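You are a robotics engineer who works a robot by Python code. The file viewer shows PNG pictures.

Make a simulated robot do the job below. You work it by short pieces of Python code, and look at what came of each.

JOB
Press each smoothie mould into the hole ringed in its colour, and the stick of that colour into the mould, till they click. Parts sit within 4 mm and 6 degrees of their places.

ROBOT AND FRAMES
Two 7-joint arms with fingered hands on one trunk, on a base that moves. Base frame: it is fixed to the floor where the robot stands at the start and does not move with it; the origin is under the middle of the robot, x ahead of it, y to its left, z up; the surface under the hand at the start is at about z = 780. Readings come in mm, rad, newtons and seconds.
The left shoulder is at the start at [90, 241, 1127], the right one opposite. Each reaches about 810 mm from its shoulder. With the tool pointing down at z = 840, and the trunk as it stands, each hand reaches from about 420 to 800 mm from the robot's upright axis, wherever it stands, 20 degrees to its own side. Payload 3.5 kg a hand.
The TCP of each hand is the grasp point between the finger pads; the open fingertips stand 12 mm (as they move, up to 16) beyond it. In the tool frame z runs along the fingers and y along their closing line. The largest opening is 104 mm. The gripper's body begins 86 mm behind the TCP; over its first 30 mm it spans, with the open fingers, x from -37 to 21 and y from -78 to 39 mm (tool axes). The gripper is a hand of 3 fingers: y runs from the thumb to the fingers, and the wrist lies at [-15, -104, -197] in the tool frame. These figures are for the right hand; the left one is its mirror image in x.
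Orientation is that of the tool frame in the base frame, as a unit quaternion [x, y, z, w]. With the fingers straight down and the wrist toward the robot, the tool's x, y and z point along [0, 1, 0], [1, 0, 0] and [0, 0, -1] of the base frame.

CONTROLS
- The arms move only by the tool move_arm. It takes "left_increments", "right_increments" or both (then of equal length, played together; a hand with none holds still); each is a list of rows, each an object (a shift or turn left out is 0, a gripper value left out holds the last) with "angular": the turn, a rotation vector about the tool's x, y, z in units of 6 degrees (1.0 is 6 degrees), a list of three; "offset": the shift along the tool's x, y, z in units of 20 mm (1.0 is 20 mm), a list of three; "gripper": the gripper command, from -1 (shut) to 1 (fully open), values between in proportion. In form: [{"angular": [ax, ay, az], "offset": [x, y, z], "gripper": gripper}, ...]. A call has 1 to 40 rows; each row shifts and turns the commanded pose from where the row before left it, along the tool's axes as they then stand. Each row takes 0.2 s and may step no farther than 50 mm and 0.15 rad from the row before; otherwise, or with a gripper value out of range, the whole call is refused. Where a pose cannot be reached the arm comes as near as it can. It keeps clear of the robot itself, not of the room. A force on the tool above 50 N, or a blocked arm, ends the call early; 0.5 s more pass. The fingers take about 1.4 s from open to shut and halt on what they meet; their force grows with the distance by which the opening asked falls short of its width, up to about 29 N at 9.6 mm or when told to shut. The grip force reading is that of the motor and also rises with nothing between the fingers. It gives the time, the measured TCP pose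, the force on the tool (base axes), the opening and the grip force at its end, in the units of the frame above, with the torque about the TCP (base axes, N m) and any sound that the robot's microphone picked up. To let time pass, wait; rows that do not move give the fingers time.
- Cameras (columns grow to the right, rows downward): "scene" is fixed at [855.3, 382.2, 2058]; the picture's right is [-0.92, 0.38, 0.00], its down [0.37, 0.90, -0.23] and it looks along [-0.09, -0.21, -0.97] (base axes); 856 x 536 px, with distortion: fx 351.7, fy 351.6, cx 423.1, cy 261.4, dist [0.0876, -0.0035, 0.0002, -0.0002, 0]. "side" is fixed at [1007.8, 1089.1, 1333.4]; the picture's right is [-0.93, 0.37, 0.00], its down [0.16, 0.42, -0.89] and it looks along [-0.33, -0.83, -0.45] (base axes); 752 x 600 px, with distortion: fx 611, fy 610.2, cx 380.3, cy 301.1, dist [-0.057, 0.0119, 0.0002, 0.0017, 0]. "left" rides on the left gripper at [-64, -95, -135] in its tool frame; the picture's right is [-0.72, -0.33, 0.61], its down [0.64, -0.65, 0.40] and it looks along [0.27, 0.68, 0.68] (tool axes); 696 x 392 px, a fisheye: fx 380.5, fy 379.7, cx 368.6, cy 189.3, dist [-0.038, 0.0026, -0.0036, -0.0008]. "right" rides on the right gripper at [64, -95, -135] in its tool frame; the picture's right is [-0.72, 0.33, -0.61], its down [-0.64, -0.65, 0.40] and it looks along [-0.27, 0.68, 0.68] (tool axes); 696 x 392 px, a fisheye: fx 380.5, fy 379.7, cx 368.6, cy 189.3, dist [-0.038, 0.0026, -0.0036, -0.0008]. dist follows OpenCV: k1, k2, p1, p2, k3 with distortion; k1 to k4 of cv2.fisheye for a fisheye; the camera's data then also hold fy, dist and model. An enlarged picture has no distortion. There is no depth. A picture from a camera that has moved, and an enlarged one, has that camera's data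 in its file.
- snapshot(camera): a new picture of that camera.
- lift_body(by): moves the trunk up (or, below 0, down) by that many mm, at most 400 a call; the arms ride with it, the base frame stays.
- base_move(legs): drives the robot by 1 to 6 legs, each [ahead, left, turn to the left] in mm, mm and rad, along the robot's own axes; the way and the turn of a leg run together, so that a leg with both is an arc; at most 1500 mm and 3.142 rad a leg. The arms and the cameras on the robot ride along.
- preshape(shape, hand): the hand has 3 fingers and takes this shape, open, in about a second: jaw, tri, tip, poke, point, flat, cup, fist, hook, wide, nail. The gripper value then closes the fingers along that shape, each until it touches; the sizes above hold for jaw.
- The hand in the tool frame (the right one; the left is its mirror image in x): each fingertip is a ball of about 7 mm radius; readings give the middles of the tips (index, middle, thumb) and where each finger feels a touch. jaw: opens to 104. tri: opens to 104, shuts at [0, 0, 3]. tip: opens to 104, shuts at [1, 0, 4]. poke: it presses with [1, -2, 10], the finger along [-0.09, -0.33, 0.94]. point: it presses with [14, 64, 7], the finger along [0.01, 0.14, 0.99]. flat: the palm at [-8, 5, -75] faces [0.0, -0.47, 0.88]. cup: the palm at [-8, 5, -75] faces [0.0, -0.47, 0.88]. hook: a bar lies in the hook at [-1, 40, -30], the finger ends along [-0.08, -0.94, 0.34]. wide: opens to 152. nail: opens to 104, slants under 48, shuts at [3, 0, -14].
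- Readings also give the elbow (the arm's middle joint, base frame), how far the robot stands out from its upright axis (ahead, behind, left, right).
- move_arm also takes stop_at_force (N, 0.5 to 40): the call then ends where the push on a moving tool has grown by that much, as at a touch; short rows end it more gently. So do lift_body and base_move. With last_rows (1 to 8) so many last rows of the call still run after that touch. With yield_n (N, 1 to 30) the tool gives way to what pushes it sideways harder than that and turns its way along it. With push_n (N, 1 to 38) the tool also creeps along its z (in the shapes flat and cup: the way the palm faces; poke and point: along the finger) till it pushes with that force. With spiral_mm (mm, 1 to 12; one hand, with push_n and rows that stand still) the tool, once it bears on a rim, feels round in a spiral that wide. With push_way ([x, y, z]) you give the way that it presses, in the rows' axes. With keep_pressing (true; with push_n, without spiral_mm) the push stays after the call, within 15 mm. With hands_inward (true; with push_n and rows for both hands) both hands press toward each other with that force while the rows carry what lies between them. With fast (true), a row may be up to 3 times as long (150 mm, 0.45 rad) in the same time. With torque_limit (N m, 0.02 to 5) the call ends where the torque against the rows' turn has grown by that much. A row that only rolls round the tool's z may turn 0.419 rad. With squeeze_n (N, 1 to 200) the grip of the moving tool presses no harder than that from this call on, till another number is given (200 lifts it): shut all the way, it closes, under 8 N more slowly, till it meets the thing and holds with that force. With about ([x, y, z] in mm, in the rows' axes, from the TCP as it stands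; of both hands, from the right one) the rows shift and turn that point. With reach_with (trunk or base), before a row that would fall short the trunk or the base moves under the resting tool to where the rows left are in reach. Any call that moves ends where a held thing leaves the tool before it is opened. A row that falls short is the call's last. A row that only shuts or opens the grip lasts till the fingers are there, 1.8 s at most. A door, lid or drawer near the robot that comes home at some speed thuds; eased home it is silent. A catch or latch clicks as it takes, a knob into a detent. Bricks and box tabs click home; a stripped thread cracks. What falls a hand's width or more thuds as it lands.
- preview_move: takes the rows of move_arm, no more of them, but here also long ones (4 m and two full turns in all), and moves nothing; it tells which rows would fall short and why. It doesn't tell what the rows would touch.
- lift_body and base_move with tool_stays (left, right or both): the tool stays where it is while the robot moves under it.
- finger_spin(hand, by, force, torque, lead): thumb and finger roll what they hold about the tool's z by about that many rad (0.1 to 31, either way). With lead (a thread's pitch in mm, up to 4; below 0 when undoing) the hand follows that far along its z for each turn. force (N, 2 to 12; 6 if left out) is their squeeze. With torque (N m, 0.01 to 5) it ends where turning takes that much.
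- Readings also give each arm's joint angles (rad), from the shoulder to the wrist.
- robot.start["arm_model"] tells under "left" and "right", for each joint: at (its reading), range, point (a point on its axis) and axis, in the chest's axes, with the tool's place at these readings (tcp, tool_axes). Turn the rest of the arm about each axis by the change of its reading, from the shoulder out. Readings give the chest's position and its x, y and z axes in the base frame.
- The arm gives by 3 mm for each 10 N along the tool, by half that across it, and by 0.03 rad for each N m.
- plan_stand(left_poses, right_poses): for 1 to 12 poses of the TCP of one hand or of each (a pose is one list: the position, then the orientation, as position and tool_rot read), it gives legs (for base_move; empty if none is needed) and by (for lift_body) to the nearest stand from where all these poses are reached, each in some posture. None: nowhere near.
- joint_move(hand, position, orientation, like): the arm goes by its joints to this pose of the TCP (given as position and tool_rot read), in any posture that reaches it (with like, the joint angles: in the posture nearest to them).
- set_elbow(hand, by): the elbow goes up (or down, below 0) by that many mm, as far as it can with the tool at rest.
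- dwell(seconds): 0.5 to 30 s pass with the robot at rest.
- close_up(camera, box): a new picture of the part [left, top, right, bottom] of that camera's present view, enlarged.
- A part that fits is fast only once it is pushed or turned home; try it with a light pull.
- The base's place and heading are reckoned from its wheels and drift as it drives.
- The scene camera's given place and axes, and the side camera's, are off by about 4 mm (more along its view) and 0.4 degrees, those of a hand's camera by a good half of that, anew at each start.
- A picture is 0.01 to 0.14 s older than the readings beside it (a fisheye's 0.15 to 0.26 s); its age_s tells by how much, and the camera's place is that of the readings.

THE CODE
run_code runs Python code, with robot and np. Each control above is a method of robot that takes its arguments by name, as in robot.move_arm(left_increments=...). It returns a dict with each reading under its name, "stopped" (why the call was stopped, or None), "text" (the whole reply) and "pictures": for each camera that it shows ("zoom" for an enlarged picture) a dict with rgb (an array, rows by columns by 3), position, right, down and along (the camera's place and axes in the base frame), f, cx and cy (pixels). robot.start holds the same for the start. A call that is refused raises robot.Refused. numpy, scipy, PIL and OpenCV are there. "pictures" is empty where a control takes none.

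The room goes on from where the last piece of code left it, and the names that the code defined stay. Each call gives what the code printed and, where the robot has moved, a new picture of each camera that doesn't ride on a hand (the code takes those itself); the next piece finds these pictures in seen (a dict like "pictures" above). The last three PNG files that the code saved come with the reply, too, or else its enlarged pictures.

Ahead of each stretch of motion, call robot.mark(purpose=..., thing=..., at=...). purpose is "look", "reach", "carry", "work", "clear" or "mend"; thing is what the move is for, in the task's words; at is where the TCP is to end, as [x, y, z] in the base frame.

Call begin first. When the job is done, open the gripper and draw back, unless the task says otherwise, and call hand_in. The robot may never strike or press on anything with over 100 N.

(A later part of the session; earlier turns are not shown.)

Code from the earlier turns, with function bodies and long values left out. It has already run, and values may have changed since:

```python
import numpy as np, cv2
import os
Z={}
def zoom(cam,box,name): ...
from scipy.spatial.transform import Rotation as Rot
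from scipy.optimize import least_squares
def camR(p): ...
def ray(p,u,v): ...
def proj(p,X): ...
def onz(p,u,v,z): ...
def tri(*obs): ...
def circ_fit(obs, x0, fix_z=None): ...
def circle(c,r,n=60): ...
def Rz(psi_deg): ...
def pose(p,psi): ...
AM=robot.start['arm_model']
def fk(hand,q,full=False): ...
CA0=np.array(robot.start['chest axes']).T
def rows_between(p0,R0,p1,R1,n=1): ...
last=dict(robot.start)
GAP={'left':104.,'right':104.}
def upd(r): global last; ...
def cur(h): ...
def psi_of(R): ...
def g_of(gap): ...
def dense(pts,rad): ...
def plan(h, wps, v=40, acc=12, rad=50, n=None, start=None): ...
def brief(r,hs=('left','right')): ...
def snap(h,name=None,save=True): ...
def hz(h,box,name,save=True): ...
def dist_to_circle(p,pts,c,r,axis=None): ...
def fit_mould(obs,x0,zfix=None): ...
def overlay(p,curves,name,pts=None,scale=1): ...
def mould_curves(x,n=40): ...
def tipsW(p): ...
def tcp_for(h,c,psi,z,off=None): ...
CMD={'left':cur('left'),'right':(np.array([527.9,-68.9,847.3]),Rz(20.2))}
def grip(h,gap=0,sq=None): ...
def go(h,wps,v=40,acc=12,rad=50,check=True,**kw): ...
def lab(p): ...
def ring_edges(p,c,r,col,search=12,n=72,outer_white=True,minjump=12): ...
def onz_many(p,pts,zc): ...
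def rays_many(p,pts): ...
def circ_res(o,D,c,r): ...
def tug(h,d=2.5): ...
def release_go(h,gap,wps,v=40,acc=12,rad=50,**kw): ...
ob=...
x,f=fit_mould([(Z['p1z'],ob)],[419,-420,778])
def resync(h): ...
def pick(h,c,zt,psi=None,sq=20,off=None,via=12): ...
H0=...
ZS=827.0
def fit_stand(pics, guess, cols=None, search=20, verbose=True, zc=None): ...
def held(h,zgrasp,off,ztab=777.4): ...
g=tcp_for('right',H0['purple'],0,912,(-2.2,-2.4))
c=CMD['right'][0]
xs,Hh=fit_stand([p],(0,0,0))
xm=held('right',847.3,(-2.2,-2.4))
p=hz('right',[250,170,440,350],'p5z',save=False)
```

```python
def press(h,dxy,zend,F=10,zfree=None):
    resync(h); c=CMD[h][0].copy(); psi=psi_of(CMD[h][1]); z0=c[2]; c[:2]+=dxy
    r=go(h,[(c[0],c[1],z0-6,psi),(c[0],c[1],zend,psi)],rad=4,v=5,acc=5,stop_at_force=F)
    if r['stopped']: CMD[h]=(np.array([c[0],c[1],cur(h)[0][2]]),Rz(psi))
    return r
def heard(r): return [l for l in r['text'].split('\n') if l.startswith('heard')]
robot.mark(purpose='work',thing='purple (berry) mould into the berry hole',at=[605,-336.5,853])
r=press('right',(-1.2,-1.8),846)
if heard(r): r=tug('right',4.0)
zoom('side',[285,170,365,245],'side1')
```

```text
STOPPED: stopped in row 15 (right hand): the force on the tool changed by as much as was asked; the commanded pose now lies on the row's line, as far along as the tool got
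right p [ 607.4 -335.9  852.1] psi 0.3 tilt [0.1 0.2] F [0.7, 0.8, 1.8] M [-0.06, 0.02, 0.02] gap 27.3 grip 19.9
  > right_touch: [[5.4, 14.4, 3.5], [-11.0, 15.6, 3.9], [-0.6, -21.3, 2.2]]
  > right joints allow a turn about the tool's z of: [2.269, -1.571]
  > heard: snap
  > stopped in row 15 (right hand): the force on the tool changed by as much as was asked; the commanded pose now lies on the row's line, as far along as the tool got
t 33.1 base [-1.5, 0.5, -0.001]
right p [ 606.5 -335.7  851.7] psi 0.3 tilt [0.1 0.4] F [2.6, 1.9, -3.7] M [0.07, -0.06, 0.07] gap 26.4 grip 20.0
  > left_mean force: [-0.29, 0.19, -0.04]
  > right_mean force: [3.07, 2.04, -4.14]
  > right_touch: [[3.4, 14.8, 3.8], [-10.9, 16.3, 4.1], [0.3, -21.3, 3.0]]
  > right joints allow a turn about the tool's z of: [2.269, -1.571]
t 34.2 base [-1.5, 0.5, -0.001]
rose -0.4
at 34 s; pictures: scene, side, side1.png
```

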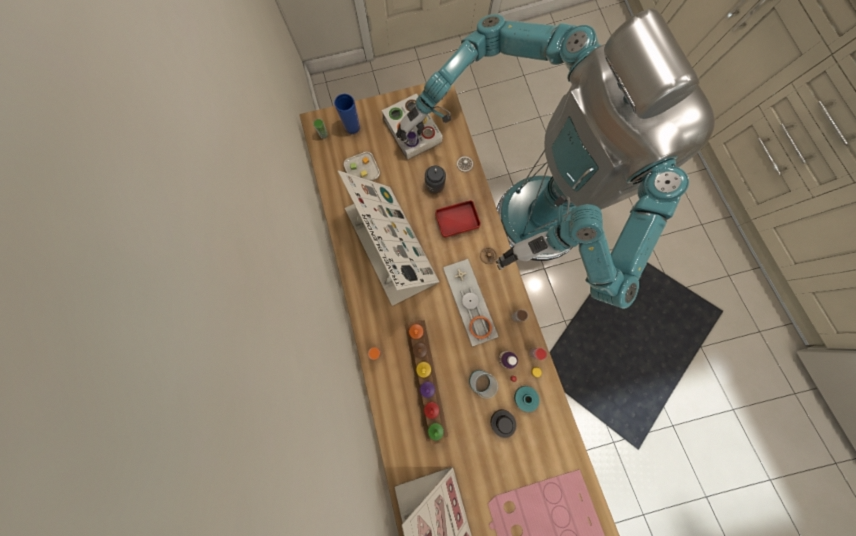

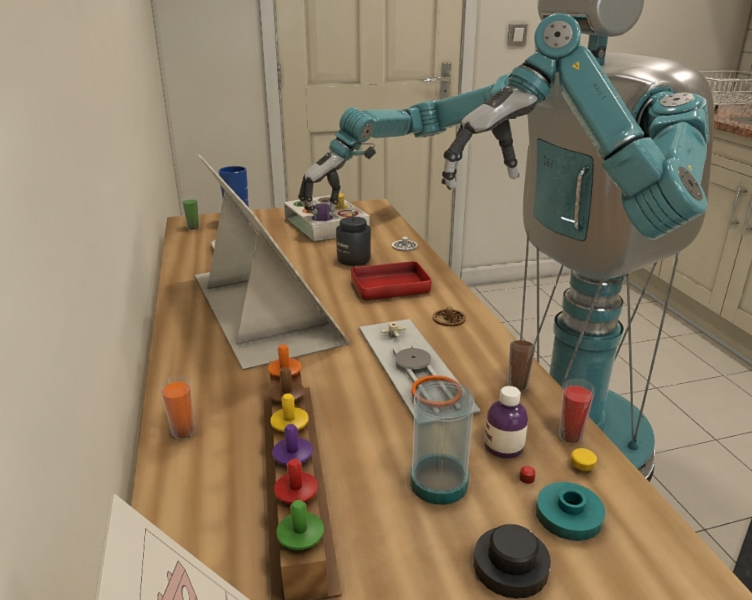

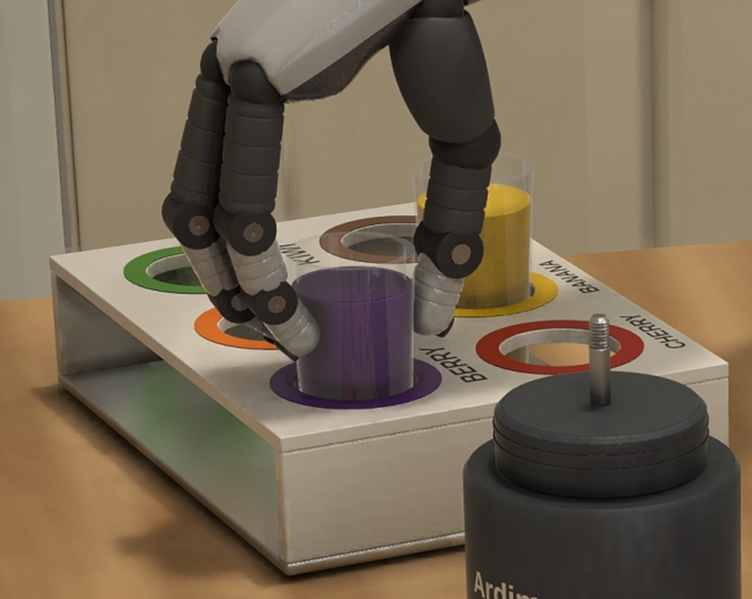

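```python
OFF=np.array([3.5,7.5])
E1=[onz(Z['s_far'],*uv,777) for uv in [(497,120),(531,215),(590,390),(625,492)]]+[onz(Z['s_redbrown'],*uv,777) for uv in [(394,0),(470,215),(584,536)]]
E1=np.array(E1)[:,:2]+OFF; k=np.polyfit(E1[:,1],E1[:,0],1); print(E1,k.round(4).tolist())
E2=np.array([onz(Z['s_far'],*uv,777) for uv in [(66,146),(105,315),(158,536)]]+[onz(Z['s_rack'],*uv,777) for uv in [(158,0),(222,270),(286,536)]])[:,:2]+OFF; k2=np.polyfit(E2[:,1],E2[:,0],1); print(k2.round(4).tolist())
def B2W(b):
    c,s=np.cos(b[2]),np.sin(b[2]); return np.array([[c,-s,0],[s,c,0],[0,0,1.]]),np.array([b[0],b[1],0.])
def ik(h,P,psi,b,q0=None):
    Rb,tb=B2W(b); Cp=tb+Rb@np.array([72,0,1130.5]); CA=Rb@CA0
    Pt=CA.T@(np.array(P,float)-Cp); Rt=CA.T@Rz(psi); rg=np.array(AM[h]['range']); qn=np.array([1.2,1.0,-0.9,1.8,1.0,-1.3,0.7]) if q0 is None else q0
    def res(q):
        p,R=fk(h,q); return np.r_[p-Pt,300*Rot.from_matrix(Rt.T@R).as_rotvec(),0.7*(q-qn)]
    s=least_squares(res,np.clip(qn,rg[:,0]+.06,rg[:,1]-.06),bounds=(rg[:,0]+.05,rg[:,1]-.05))
    p,R,pts=fk(h,s.x,True); return round(float(np.linalg.norm(s.fun[:6])),1),s.x.round(2).tolist(),(Cp+CA@pts[3]).round(0)
def virt(h,P,psi,b,via=None):
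    # preview a pose as if the base stood at b
    Rb,tb=B2W(b); Rc,tc=B2W(last['robot x, y, heading']); out=[]; p0,R0=cur(h)
    for PP,ps in (via or [])+[(P,psi)]:
        P2=Rc@Rb.T@(np.array(PP,float)-tb)+tc; R2=Rc@Rb.T@Rz(ps); out+=rows_between(p0,R0,P2,R2); p0,R0=P2,R2
    return robot.preview_move(**{h+'_increments':out})['text'].split('\n')[0][:170]
def edge_dist(b): return (np.polyval(k,b[1])-b[0])/np.hypot(1,k[0])
for b in [(105,-290,0.30),(105,-250,0.35),(100,-330,0.35),(105,-330,0.25)]:
    print(b,edge_dist(b).round(0))
    for ps in (-50,40):
        for zz in (848,960):
            print('  green',ps,zz,ik('right',(912,-522,zz),ps,b),virt('right',(912,-522,zz),ps,b))
    for ps in (-51,39): print('  kiwi',ps,ik('right',(*H0['green'],853),ps,b),virt('right',(*H0['green'],853),ps,b))
    print('  cherry L',ik('left',(*H0['red'],853),-51,b),virt('left',(*H0['red'],853),-51,b))
```

```text
[[ 351.9 -434.2]
 [ 370.6 -268.3]
 [ 407.4   14.5]
 [ 426.7  168.5]
 [ 440.8  391. ]
 [ 452.9  493.9]
 [ 470.   641. ]] [0.1081, 401.6388]
[0.1121, 1041.2432]
(105, -290, 0.3) 264.0
  green -50 848 (0.0, [1.52, 0.44, -1.13, 0.48, 0.56, -1.3, 1.28], array([ 561., -510., 1069.])) every row is in reach
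  green -50 960 (0.0, [1.7, 0.48, -1.11, 0.58, 0.57, -1.51, 1.19], array([ 565., -522., 1120.])) every row is in reach
  green 40 848 (9.0, [1.52, 0.54, -0.61, 0.2, 1.24, -1.07, -0.96], array([ 558., -548., 1084.])) right hand would fall short: row 1 (row 1: the arm is stretched; short by 9.0 mm and 0.017 rad; the last pose is in reach with the trunk moved by -150.0 mm; with reach_wi
  green 40 960 (5.0, [1.74, 0.55, -0.7, 0.2, 1.19, -1.25, -0.86], array([ 561., -548., 1142.])) right hand would fall short: row 1 (row 1: the arm is stretched; short by 6.0 mm and 0.017 rad; the last pose is in reach with the trunk moved by -50.0 mm; with reach_wit
  kiwi -51 (0.0, [1.52, 1.03, -1.58, 2.25, 0.89, -1.96, 2.35], array([ 502., -674., 1083.])) every row is in reach
  kiwi 39 (0.0, [0.99, 1.53, -1.08, 2.27, 1.06, -0.79, 0.52], array([ 387., -769., 1110.])) every row is in reach
  cherry L (0.0, [1.27, -0.05, -1.36, 1.7, 0.82, -1.25, 0.45], array([389.,   3., 989.])) every row is in reach
(105, -250, 0.35) 268.0
  green -50 848 (0.0, [1.44, 0.65, -1.06, 0.68, 0.56, -1.34, 1.27], array([ 561., -513., 1059.])) every row is in reach
  green -50 960 (0.0, [1.64, 0.68, -1.05, 0.75, 0.57, -1.54, 1.16], array([ 566., -520., 1108.])) every row is in reach
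  green 40 848 (9.9, [1.5, 0.66, -0.57, 0.2, 1.26, -1.11, -1.04], array([ 563., -524., 1084.])) right hand would fall short: row 1 (row 1: the arm is stretched; short by 12.0 mm and 0.017 rad; the last pose is in reach with the trunk moved by -50.0 mm; with reach_wi
  green 40 960 (5.9, [1.74, 0.68, -0.67, 0.2, 1.21, -1.29, -0.94], array([ 565., -525., 1142.])) right hand would fall short: row 1 (row 1: the arm is stretched; short by 9.0 mm and 0.017 rad; the last pose is in reach with the trunk moved by -50.0 mm; with reach_wit
  kiwi -51 (0.0, [1.17, 1.24, -1.21, 2.33, 0.78, -1.96, 2.2], array([ 469., -668., 1066.])) every row is in reach
  kiwi 39 (0.0, [1.05, 1.75, -1.23, 2.25, 1.19, -0.59, 0.37], array([ 364., -733., 1152.])) every row is in reach
  cherry L (0.0, [1.28, -0.24, -1.4, 1.53, 0.81, -1.22, 0.43], array([382.,   2., 997.])) every row is in reach
(100, -330, 0.35) 264.0
  green -50 848 (0.0, [1.51, 0.45, -1.13, 0.52, 0.55, -1.35, 1.34], array([ 566., -530., 1067.])) every row is in reach
  green -50 960 (0.0, [1.69, 0.49, -1.11, 0.61, 0.56, -1.55, 1.24], array([ 571., -541., 1118.])) every row is in reach
  green 40 848 (1.0, [1.52, 0.54, -0.67, 0.21, 1.27, -1.06, -0.9], array([ 566., -565., 1083.])) every row is in reach
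  green 40 960 (0.0, [1.66, 0.63, -0.76, 0.43, 1.24, -1.26, -0.69], array([ 565., -588., 1120.])) every row is in reach
  kiwi -51 (0.0, [1.62, 0.96, -1.69, 2.22, 0.97, -1.96, 2.47], array([ 530., -675., 1094.])) every row is in reach
  kiwi 39 (0.0, [0.98, 1.48, -1.05, 2.3, 0.96, -0.86, 0.66], array([ 414., -789., 1100.])) every row is in reach
  cherry L (0.0, [1.27, 0.0, -1.34, 1.72, 0.88, -1.23, 0.36], array([365.,  -6., 989.])) every row is in reach
(105, -330, 0.25) 259.0
  green -50 848 (7.9, [1.59, 0.19, -1.14, 0.2, 0.53, -1.21, 1.26], array([ 550., -495., 1084.])) right hand would fall short: row 1 (row 1: the arm is stretched; short by 6.0 mm and 0.052 rad; the last pose is in reach with the trunk moved by -150.0 mm; with reach_wi
  green -50 960 (3.9, [1.78, 0.19, -1.17, 0.2, 0.59, -1.37, 1.15], array([ 552., -495., 1142.])) right hand would fall short: row 1 (row 1: the arm is stretched; short by 4.0 mm and 0.017 rad; the last pose is in reach with the trunk moved by -50.0 mm; with reach_wit
  green 40 848 (11.8, [1.54, 0.41, -0.64, 0.2, 1.19, -1.03, -0.88], array([ 552., -571., 1084.])) right hand would fall short: row 1 (row 1: the arm is stretched; short by 10.0 mm and 0.035 rad; the last pose is in reach with the trunk moved by -150.0 mm; with reach_w
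  green 40 960 (7.7, [1.74, 0.41, -0.7, 0.2, 1.16, -1.21, -0.78], array([ 554., -571., 1142.])) right hand would fall short: row 1 (row 1: the arm is stretched; short by 10.0 mm and 0.017 rad; the last pose is in reach with the trunk moved by -50.0 mm; with reach_wi
  kiwi -51 (0.0, [1.62, 0.8, -1.68, 2.14, 0.97, -1.96, 2.44], array([ 522., -675., 1091.])) every row is in reach
  kiwi 39 (0.0, [0.99, 1.28, -0.99, 2.25, 0.97, -1.0, 0.57], array([ 410., -791., 1060.])) every row is in reach
  cherry L (0.0, [1.26, 0.13, -1.32, 1.85, 0.84, -1.27, 0.45], array([391.,   3., 985.])) every row is in reach
at 34 s; pictures: scene, side
```

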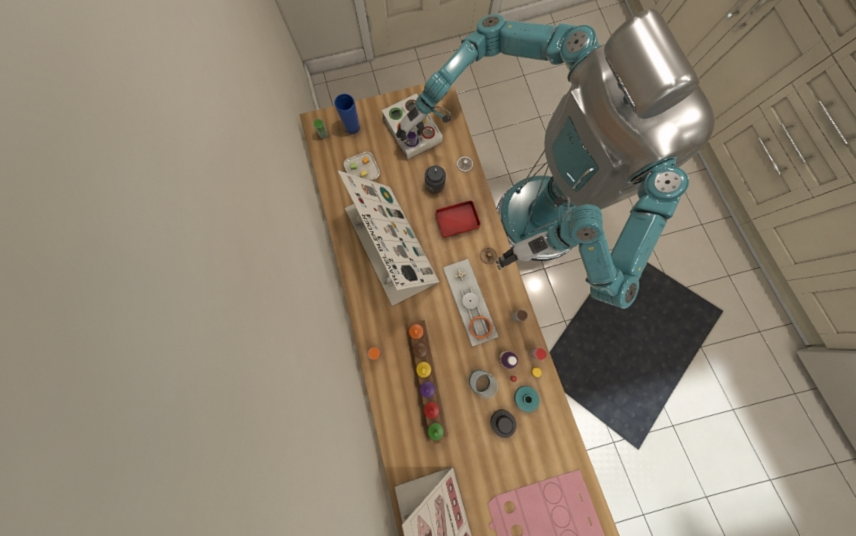

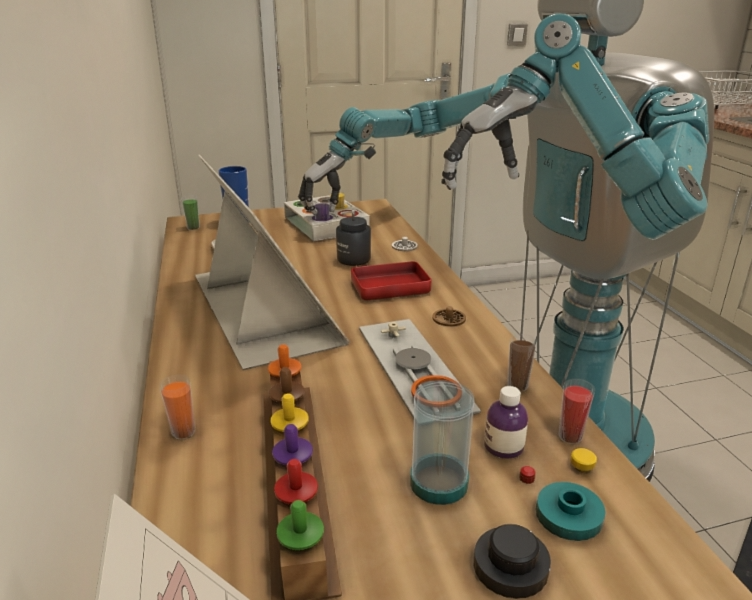

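```python
p=zoom('side',[480,120,752,340],'torso')
def box_lines(pts): return [np.linspace(pts[i],pts[i+1],25) for i in range(len(pts)-1)]
overlay(p,[circle((0,0,777),200,90),circle((0,0,777),268,120),circle((0,0,850),200,90)],'o1')
p=zoom('scene',[470,60,720,290],'torso2')
overlay(p,[circle((0,0,777),268,120),circle((0,0,200),240,120),circle((0,0,1000),240,60)],'o2')
os.remove('torso.png'); os.remove('torso2.png')
```

```text
at 34 s; pictures: o1.png, o2.png
```

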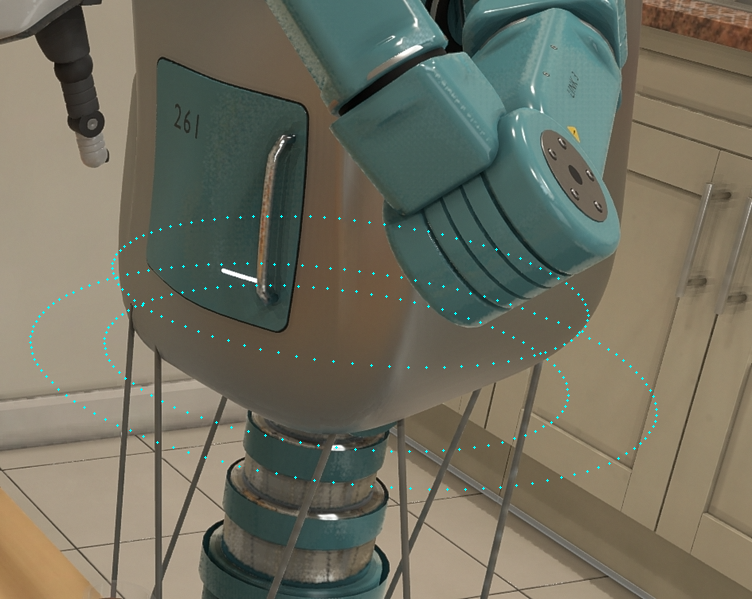

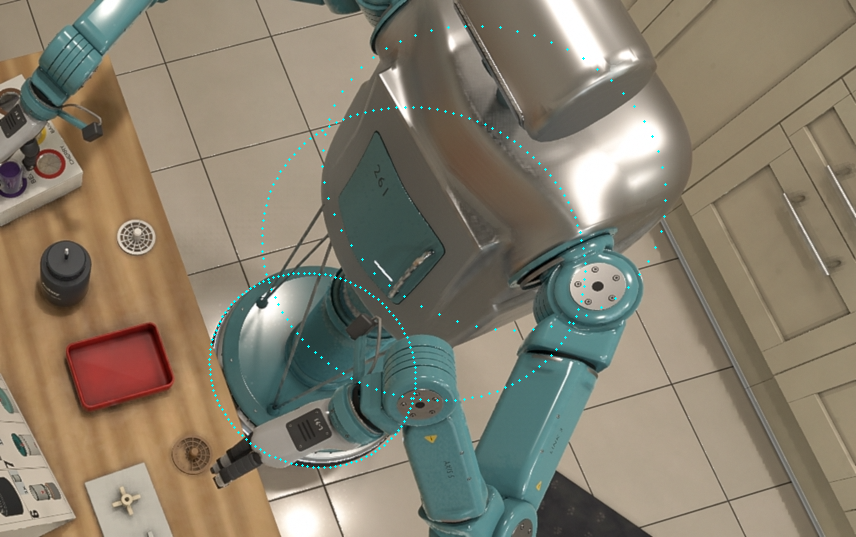

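```python
zoom('scene',[270,20,380,150],'w1'); zoom('side',[130,120,260,260],'w2'); zoom('scene',[335,315,415,395],'w3')
```

```text
at 34 s; pictures: w1.png, w2.png, w3.png
```

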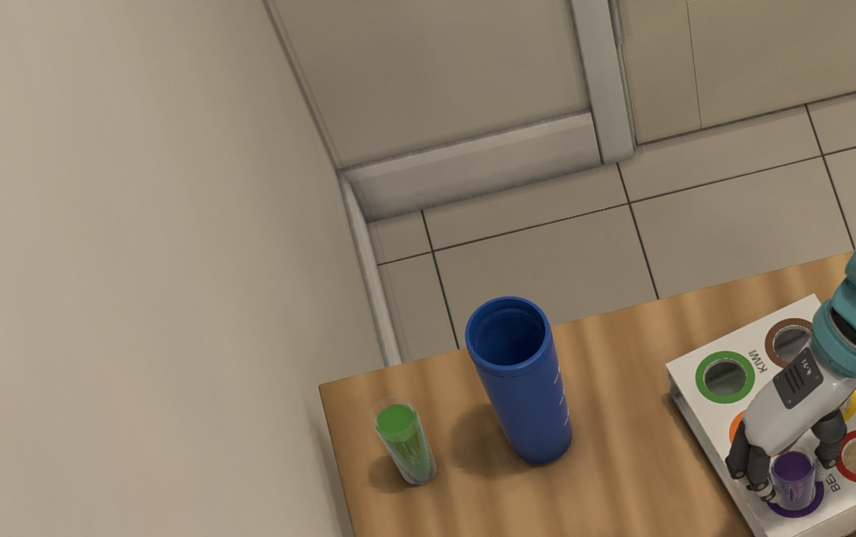

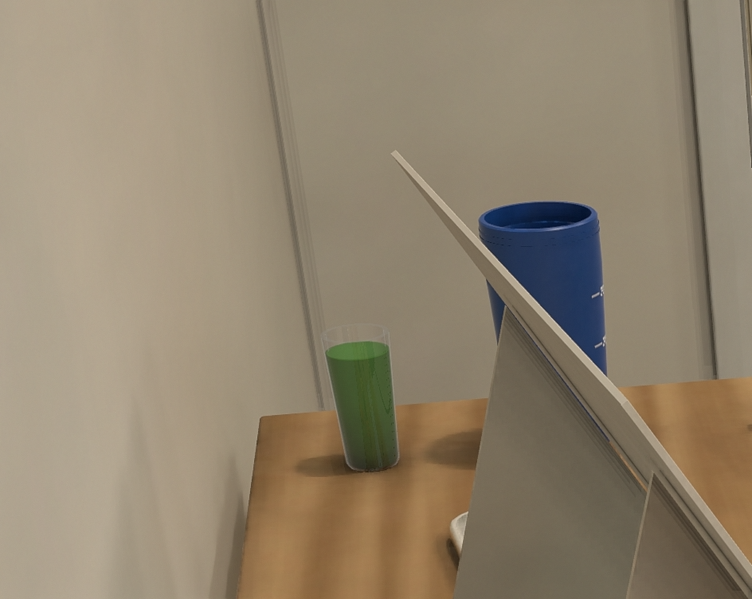

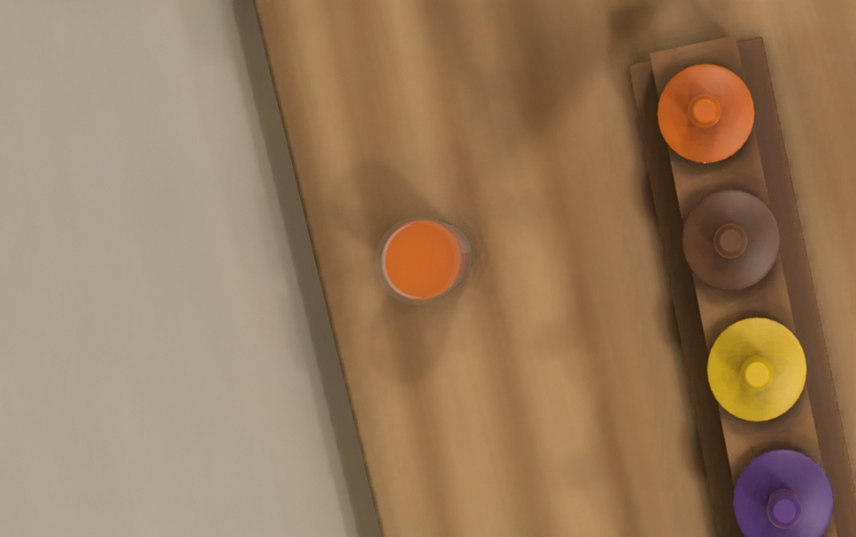

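```python
def plane_of(p,a,b):
    o,d1=ray(p,*a); _,d2=ray(p,*b); n=np.cross(d1,d2); return o,n/np.linalg.norm(n)
o1,n1=plane_of(Z['w1'],(264,0),(338,171)); o2,n2=plane_of(Z['w2'],(259,0),(321,408))
for zz in (200,700):
    xy=np.linalg.solve(np.array([n1[:2],n2[:2]]),[n1@o1-n1[2]*zz,n2@o2-n2[2]*zz]); print(zz,xy,'behind the back edge by',xy[0]+3.5-np.polyval(k2,xy[1]+7.5))
for uv in [(368,222),(400,360)]:
    P=onz(Z['w1'],*uv,0); print('skirting foot',P,P[0]+3.5-np.polyval(k2,P[1]+7.5))
print('green to back edge',np.polyval(k2,-522)-912,'orange',np.polyval(k2,353)-1019.5)
print(circ_fit([(Z['w1'],[(466,335),(508,296),(552,335),(510,374)])],[790,-519,928,40],928))
```

```text
200 [  887.  -1634.8] behind the back edge by 31.697647835156204
700 [  889.3 -1561. ] behind the back edge by 25.743561402126147
skirting foot [  871.5 -1529.4     0. ] 4.384942025371629
skirting foot [  904.9 -1274.2     0. ] 9.185331174867656
green to back edge 70.71754505537183 orange 61.32093512016354
(array([ 789.1, -515. ,  928. ,   37.3]), np.float64(0.7852716778953805))
at 34 s; pictures: none, as the robot has not moved
```

```python
def go2(wl,wr,v=40,acc=12,rad=50,pre=None,delay=None,**kw):
    # pre: {hand:gap} opened first; delay: {hand:rows}
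    out={};Qs={}; old=dict(GAP)
    for h,w in (('left',wl),('right',wr)):
        if pre and h in pre: GAP[h]=pre[h]
        vv=v[h] if isinstance(v,dict) else v; rr=rad[h] if isinstance(rad,dict) else rad
        rows,Q=plan(h,w,vv,acc,rr,start=CMD[h]); Qs[h]=Q
        if delay and h in delay: rows=[{'offset':[0,0,0]}]*delay[h]+rows
        if pre and h in pre: rows=[{'gripper':g_of(pre[h])}]*1+[{'offset':[0,0,0]}]*2+rows
        out[h]=rows
    GAP.update(old)
    n=max(len(x) for x in out.values())
    for h in out: out[h]=out[h]+[{'offset':[0,0,0]}]*(n-len(out[h]))
    t=robot.preview_move(left_increments=out['left'],right_increments=out['right'])['text']
    if not t.startswith('every row is in reach'): print('PREVIEW:',t); raise RuntimeError('preview')
    r=upd(robot.move_arm(left_increments=out['left'],right_increments=out['right'],**kw))
    for h,Q in Qs.items():
        GAP[h]=float(Q[-1,4]); CMD[h]=(Q[-1,:3].copy(),Rz(Q[-1,3])) if not r['stopped'] else cur(h)
    brief(r); return r
CMD['right']=(np.array([605.3,-336.4,853.5]),Rz(0)); CMD['left']=(cur('left')[0],Rz(0))
g=tcp_for('left',(513,561),30,907,(2,-1.2))
robot.mark(purpose='reach',thing='red (cherry) smoothie mould',at=[g[0],g[1],848])
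c=CMD['right'][0]
r=go2([(g[0],g[1],975,30,68),g],[(c[0],c[1],940,0),(600,-350,1005,-15)],pre={'right':66},rad={'left':70,'right':30})
p=hz('left',[350,200,510,360],'r1z',save=False)
overlay(p,mould_curves((513,561,777.5)),'o1',tipsW(p))
```

```text
left p [513.9 558.3 907.4] psi 29.7 tilt [-0.2 -0. ] F [-0.3, 0.2, 0.2] M [-0.02, -0.04, -0.01] gap 68.0 grip 0.1
right p [ 599.7 -351.1 1007.7] psi -15.0 tilt [-0.1  0.2] F [0.0, 0.6, 0.5] M [-0.03, 0.01, 0.02] gap 67.2 grip 0.1
  > left joints allow a turn about the tool's z of: [1.571, -2.094]
  > right joints allow a turn about the tool's z of: [2.094, -1.92]
t 38.0 base [-1.5, 0.5, -0.001]
at 38 s; pictures: scene, side, o1.png
```

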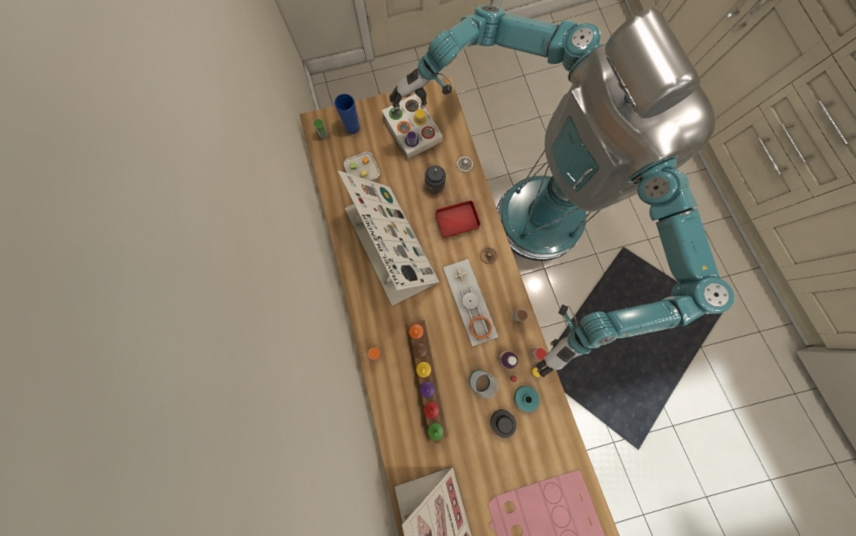

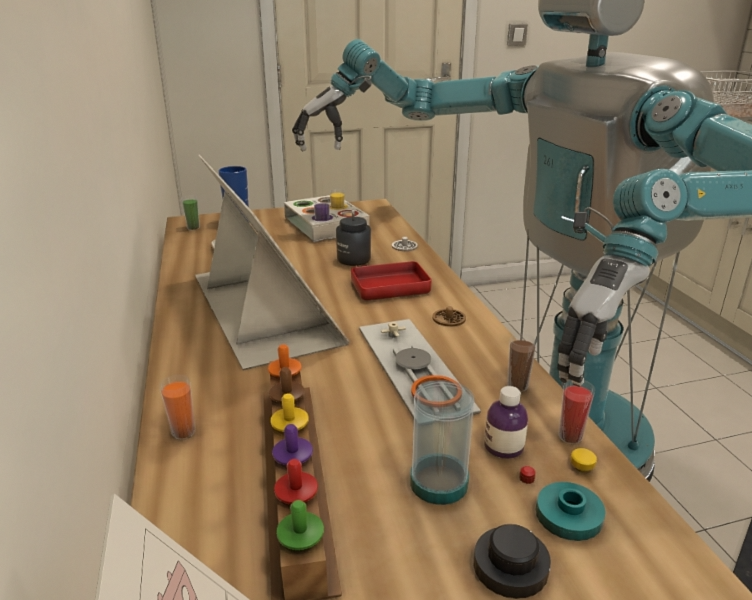

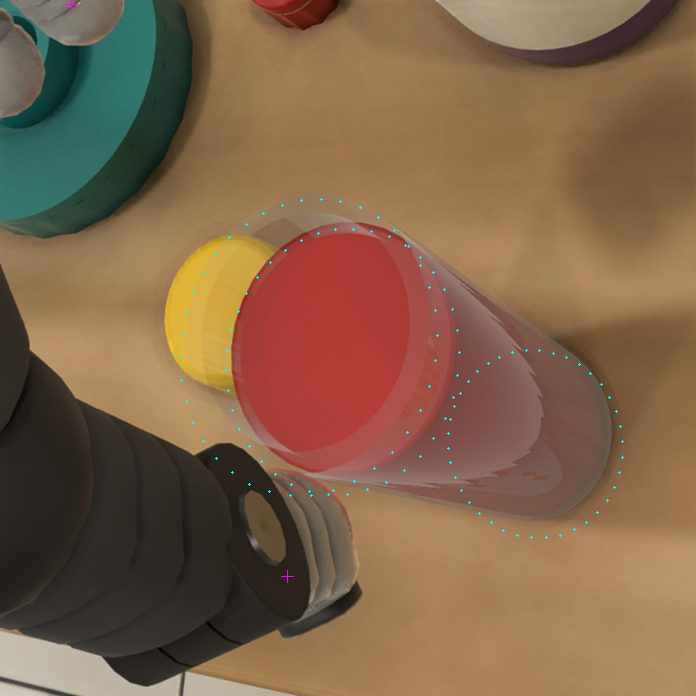

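```python
ob={'liq':[(232,350),(245,292),(290,243),(355,222),(400,234),(453,320),(430,410),(320,472),(270,447),(243,405)],'bot':[(611,425),(598,478),(570,508),(530,520),(600,380)],'rim':[(320,191),(370,203),(270,205),(183,350),(200,425)]}
x,f=fit_mould([(p,ob)],[513,561,778]); print(x,f)
x2,f=fit_mould([(p,ob)],[513,561,778],777.4); print(x2,f)
overlay(p,mould_curves(x),'o1',tipsW(p))
pl=hz('left',[300,150,440,370],'lt',save=False); pr=hz('right',[297,150,437,370],'rt',save=False)
def balls(p,r=7):
    out=[]
    for T in tipsW(p):
        d=T-np.array(p['position']); d/=np.linalg.norm(d); a=np.cross(d,[0,0,1.]); a/=np.linalg.norm(a); b=np.cross(d,a)
        t=np.linspace(0,2*np.pi,36); out.append(T+r*(np.cos(t)[:,None]*a+np.sin(t)[:,None]*b))
    return out
overlay(pl,balls(pl),'o2',tipsW(pl)); overlay(pr,balls(pr),'o3',tipsW(pr))
```

```text
[517.  565.2 770. ] [-2.  -0.6 -3.7 -1.5  1.   1.5 -3.7 -0.7 -1.8 -3.5 -0.5 -1.5 -0.4  0.7  2.8  0.7  2.  -1.9  2.8  7.7]
[515.2 561.4 777.4] [-7.4 -6.  -9.  -6.4 -3.2 -1.4 -6.6 -5.5 -7.2 -9.  -7.6 -9.5 -7.5 -4.2 -2.4 -5.5 -2.9 -8.7 -4.4  0.7 -0.9]
at 38 s; pictures: o1.png, o2.png, o3.png
```

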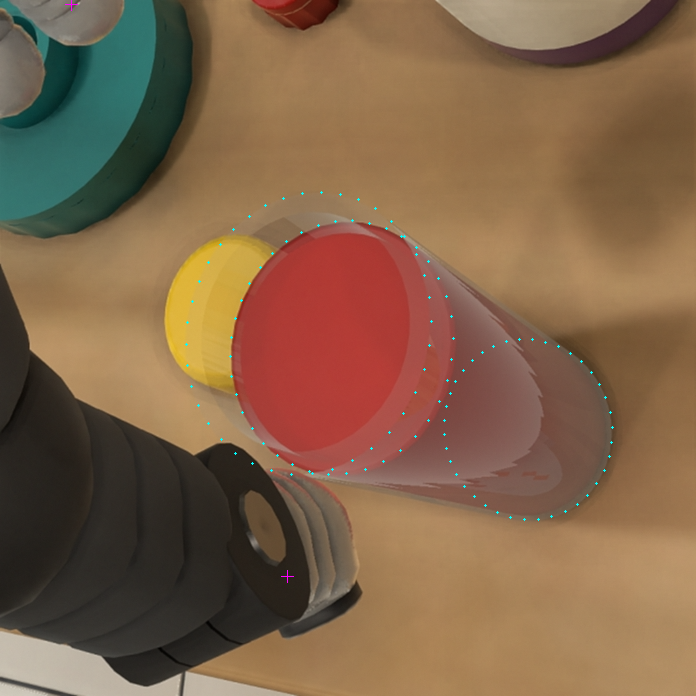

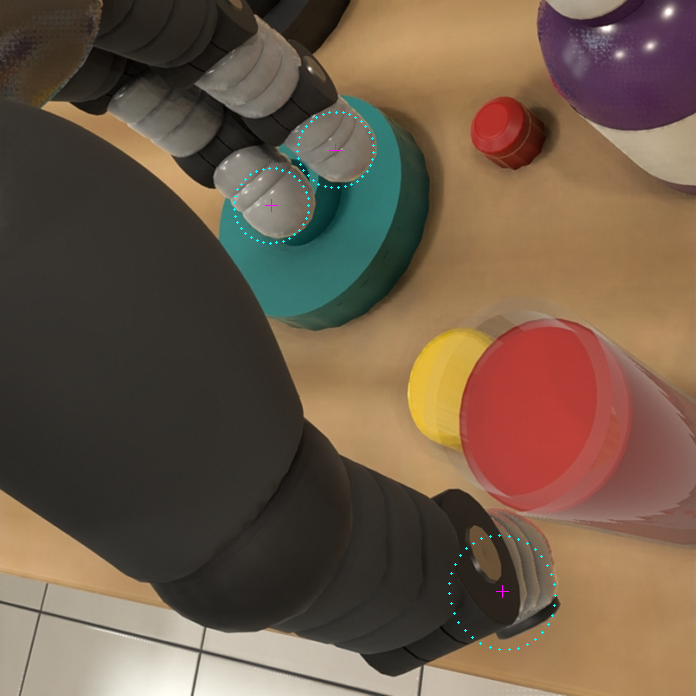

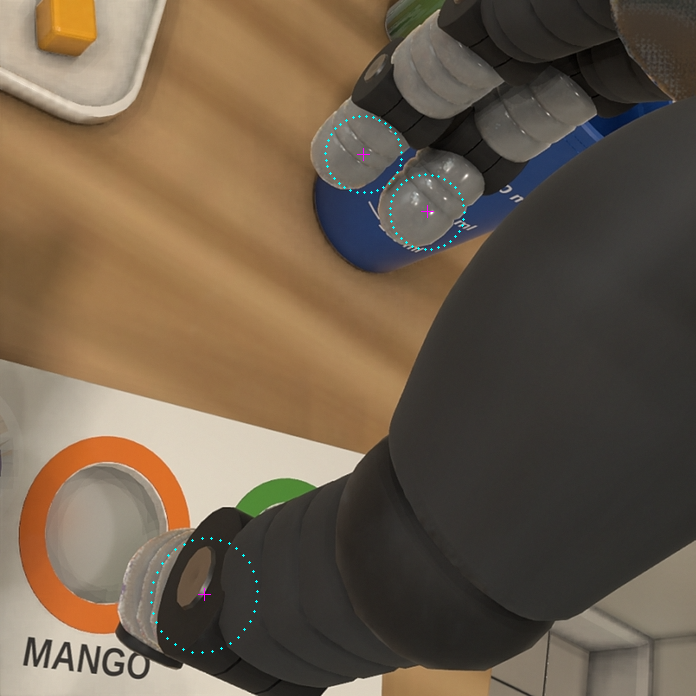

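```python
robot.mark(purpose='reach',thing='red (cherry) smoothie mould',at=[516,560,848])
r=pick('left',(514.5,561.4),848)
zL=cur('left')[0][2]
p=hz('left',[297,170,477,340],'r2z',save=False)
overlay(p,mould_curves((514.5,561.4,777.4)),'o1',tipsW(p))
zoom('side',[530,340,630,450],'side1')
```

```text
left p [517.4 561.4 847.9] psi 29.7 tilt [-0.2 -0. ] F [-0.7, -0.4, -0.3] M [0.01, 0.01, -0.02] gap 68.0 grip 0.0
  > left joints allow a turn about the tool's z of: [1.571, -2.094]
t 39.5 base [-1.5, 0.5, -0.001]
left p [517.1 561.5 847.7] psi 29.7 tilt [-0.2 -0. ] F [-0.4, -0.4, 0.7] M [-0.04, -0.02, 0.01] gap 31.3 grip 20.3
  > left_mean force: [-0.24, -0.14, 0.14]
  > left_touch: [[-6.0, 16.7, 3.3], [8.9, 14.9, 3.1], [-1.0, -19.9, 3.6]]
  > right_mean force: [0.01, -0.12, -0.06]
  > left joints allow a turn about the tool's z of: [1.571, -2.094]
t 41.5 base [-1.5, 0.5, -0.001]
[[-5.8, 20.4, 4.0], [11.1, 20.0, 3.6], [0.2, -25.4, 2.9]]
at 41 s; pictures: scene, side, o1.png, side1.png
```

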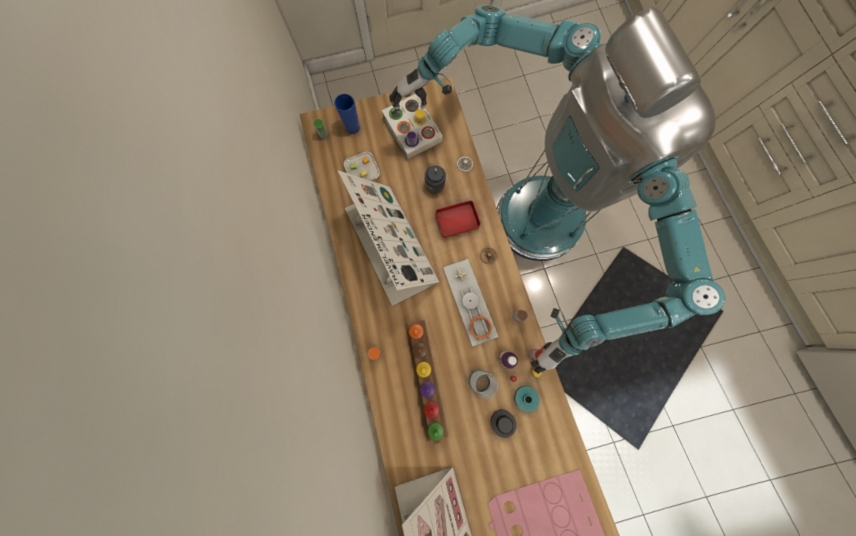

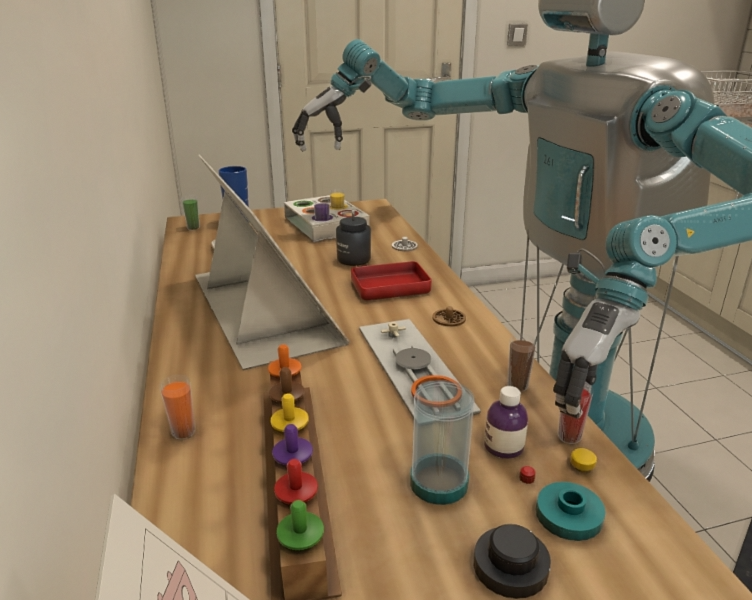

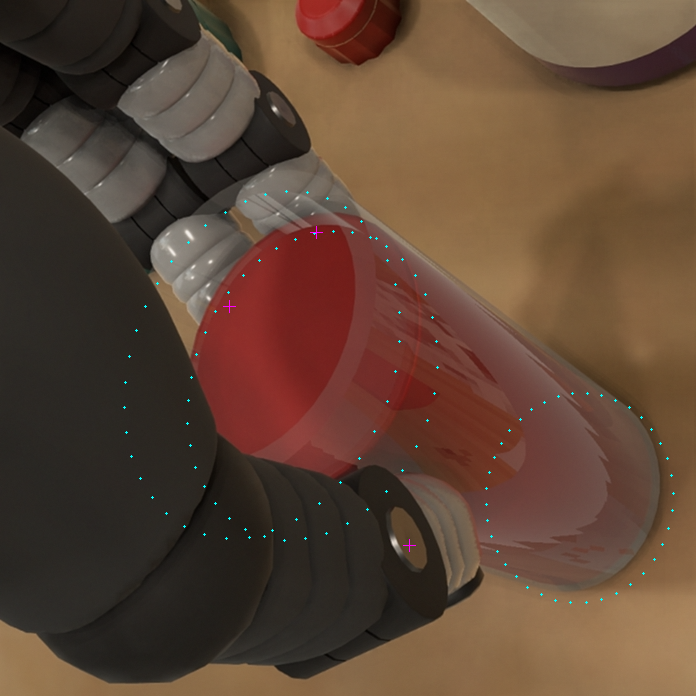

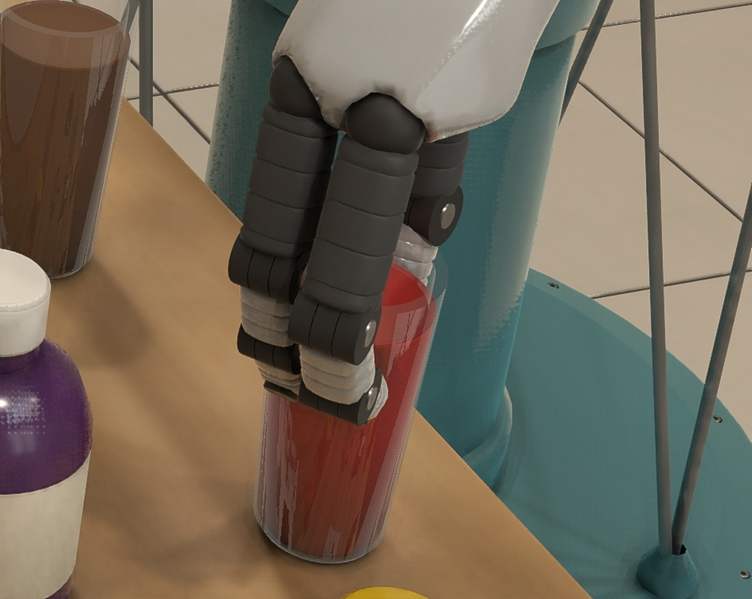

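```python
def twist(b_to):
    b=last['robot x, y, heading']; c,s=np.cos(b[2]),np.sin(b[2]); d=np.array([[c,s],[-s,c]])@(np.array(b_to[:2])-b[:2]); th=b_to[2]-b[2]
    if abs(th)<1e-4: return [float(d[0]),float(d[1]),0.]
    V=np.array([[np.sin(th),-(1-np.cos(th))],[1-np.cos(th),np.sin(th)]])/th; a=np.linalg.solve(V,d); return [float(a[0]),float(a[1]),float(th)]
def drive(b_to,legs=None):
    b0=list(last['robot x, y, heading']); r=upd(robot.base_move(legs=legs or [twist(b_to)])); b1=last['robot x, y, heading']
    R0,t0=B2W(b0); R1,t1=B2W(b1)
    for h in CMD: CMD[h]=(cur(h)[0],R1@R0.T@CMD[h][1])
    brief(r); return r
bA=(103,-275,0.40)
print(edge_dist(bA),twist(bA))
print(ik('right',(912,-522,848),-45,bA),ik('left',(*H0['red'],853),-36,bA),virt('left',(*H0['red'],853),-36,bA,via=[((500,-100,990),-20),((*H0['red'],990),-36)]))
robot.mark(purpose='carry',thing='red (cherry) smoothie mould',at=[*H0['red'],853])
resync('left'); c=CMD['left'][0]
r=go('left',[(c[0],c[1],985,30),(470,40,1000,-40)],rad=90,v=40,acc=9)
r=drive(bA)
```

```text
267.33882320985913 [48.150900632101106, -292.7025905887295, 0.401]
(0.0, [1.38, 0.75, -1.01, 0.85, 0.56, -1.37, 1.26], array([ 562., -546., 1051.])) (0.0, [1.26, -0.25, -1.42, 1.58, 0.66, -1.33, 0.69], array([365., -14., 992.])) every row is in reach
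left p [ 469.9   36.8 1000.2] psi -39.8 tilt [-0.2 -0.2] F [0.2, 0.0, -0.5] M [0.01, 0.01, -0.02] gap 28.9 grip 20.4
  > left_touch: [[-5.4, 17.7, 3.9], [9.6, 16.7, 2.6], [-0.6, -19.9, 2.7]]
  > left joints allow a turn about the tool's z of: [3.316, -2.967]
t 46.1 base [-1.5, 0.5, -0.001]
left p [521.9 -61.1 999.8] psi -16.7 tilt [-0.1 -0.2] F [-0.6, -1.2, -0.6] M [0.01, 0.0, 0.04] gap 28.9 grip 19.6
right p [ 796.3 -365.8 1008. ] psi 8.4 tilt [-0.2  0.1] F [-0.1, -0.2, 0.5] M [-0.02, 0.03, 0.01] gap 67.2 grip 0.0
  > left_touch: [[-4.3, 18.0, 3.6], [8.6, 15.8, 3.0], [-1.4, -20.3, 3.9]]
t 48.4 base [105.8, -279.7, 0.407]
at 48 s; pictures: scene, side
```

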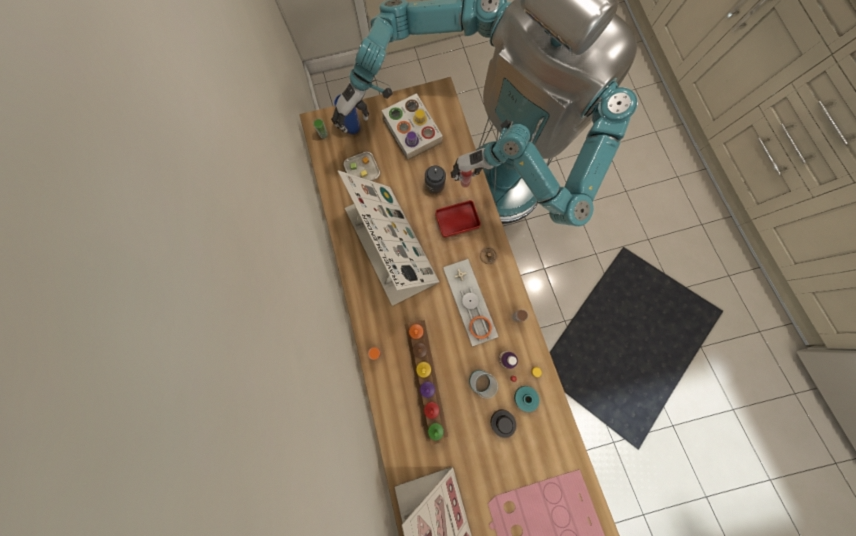

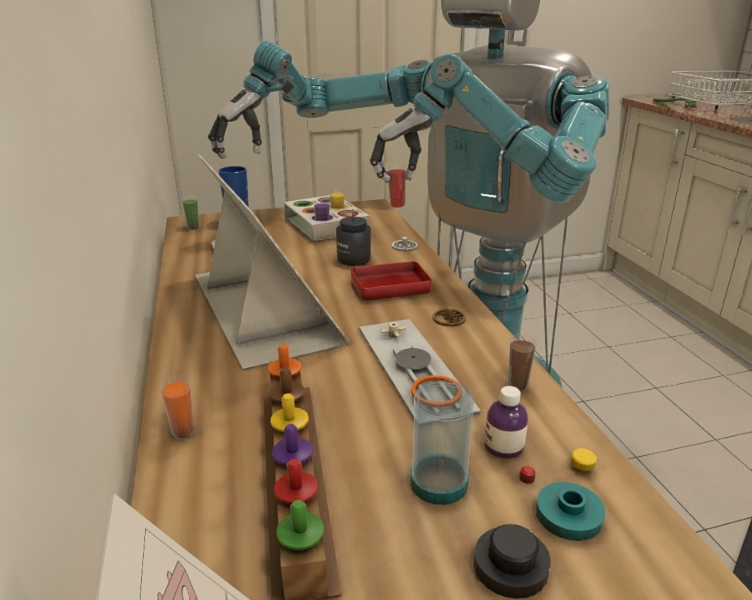

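```python
pl=snap('left','a1l',save=False); pr=snap('right','a1r',save=False)
cv=[circle((*v,ZS),27.8,30) for v in H0.values()]
overlay(pl,cv,'o1',scale=2); overlay(pr,cv+mould_curves((912,-522,777.4),20)+[circle((792.5,-508,928),37.5)],'o2',scale=2)
p=hz('left',[297,170,477,340],'r3z',save=True)
```

```text
at 48 s; pictures: o1.png, o2.png, r3z.png
```

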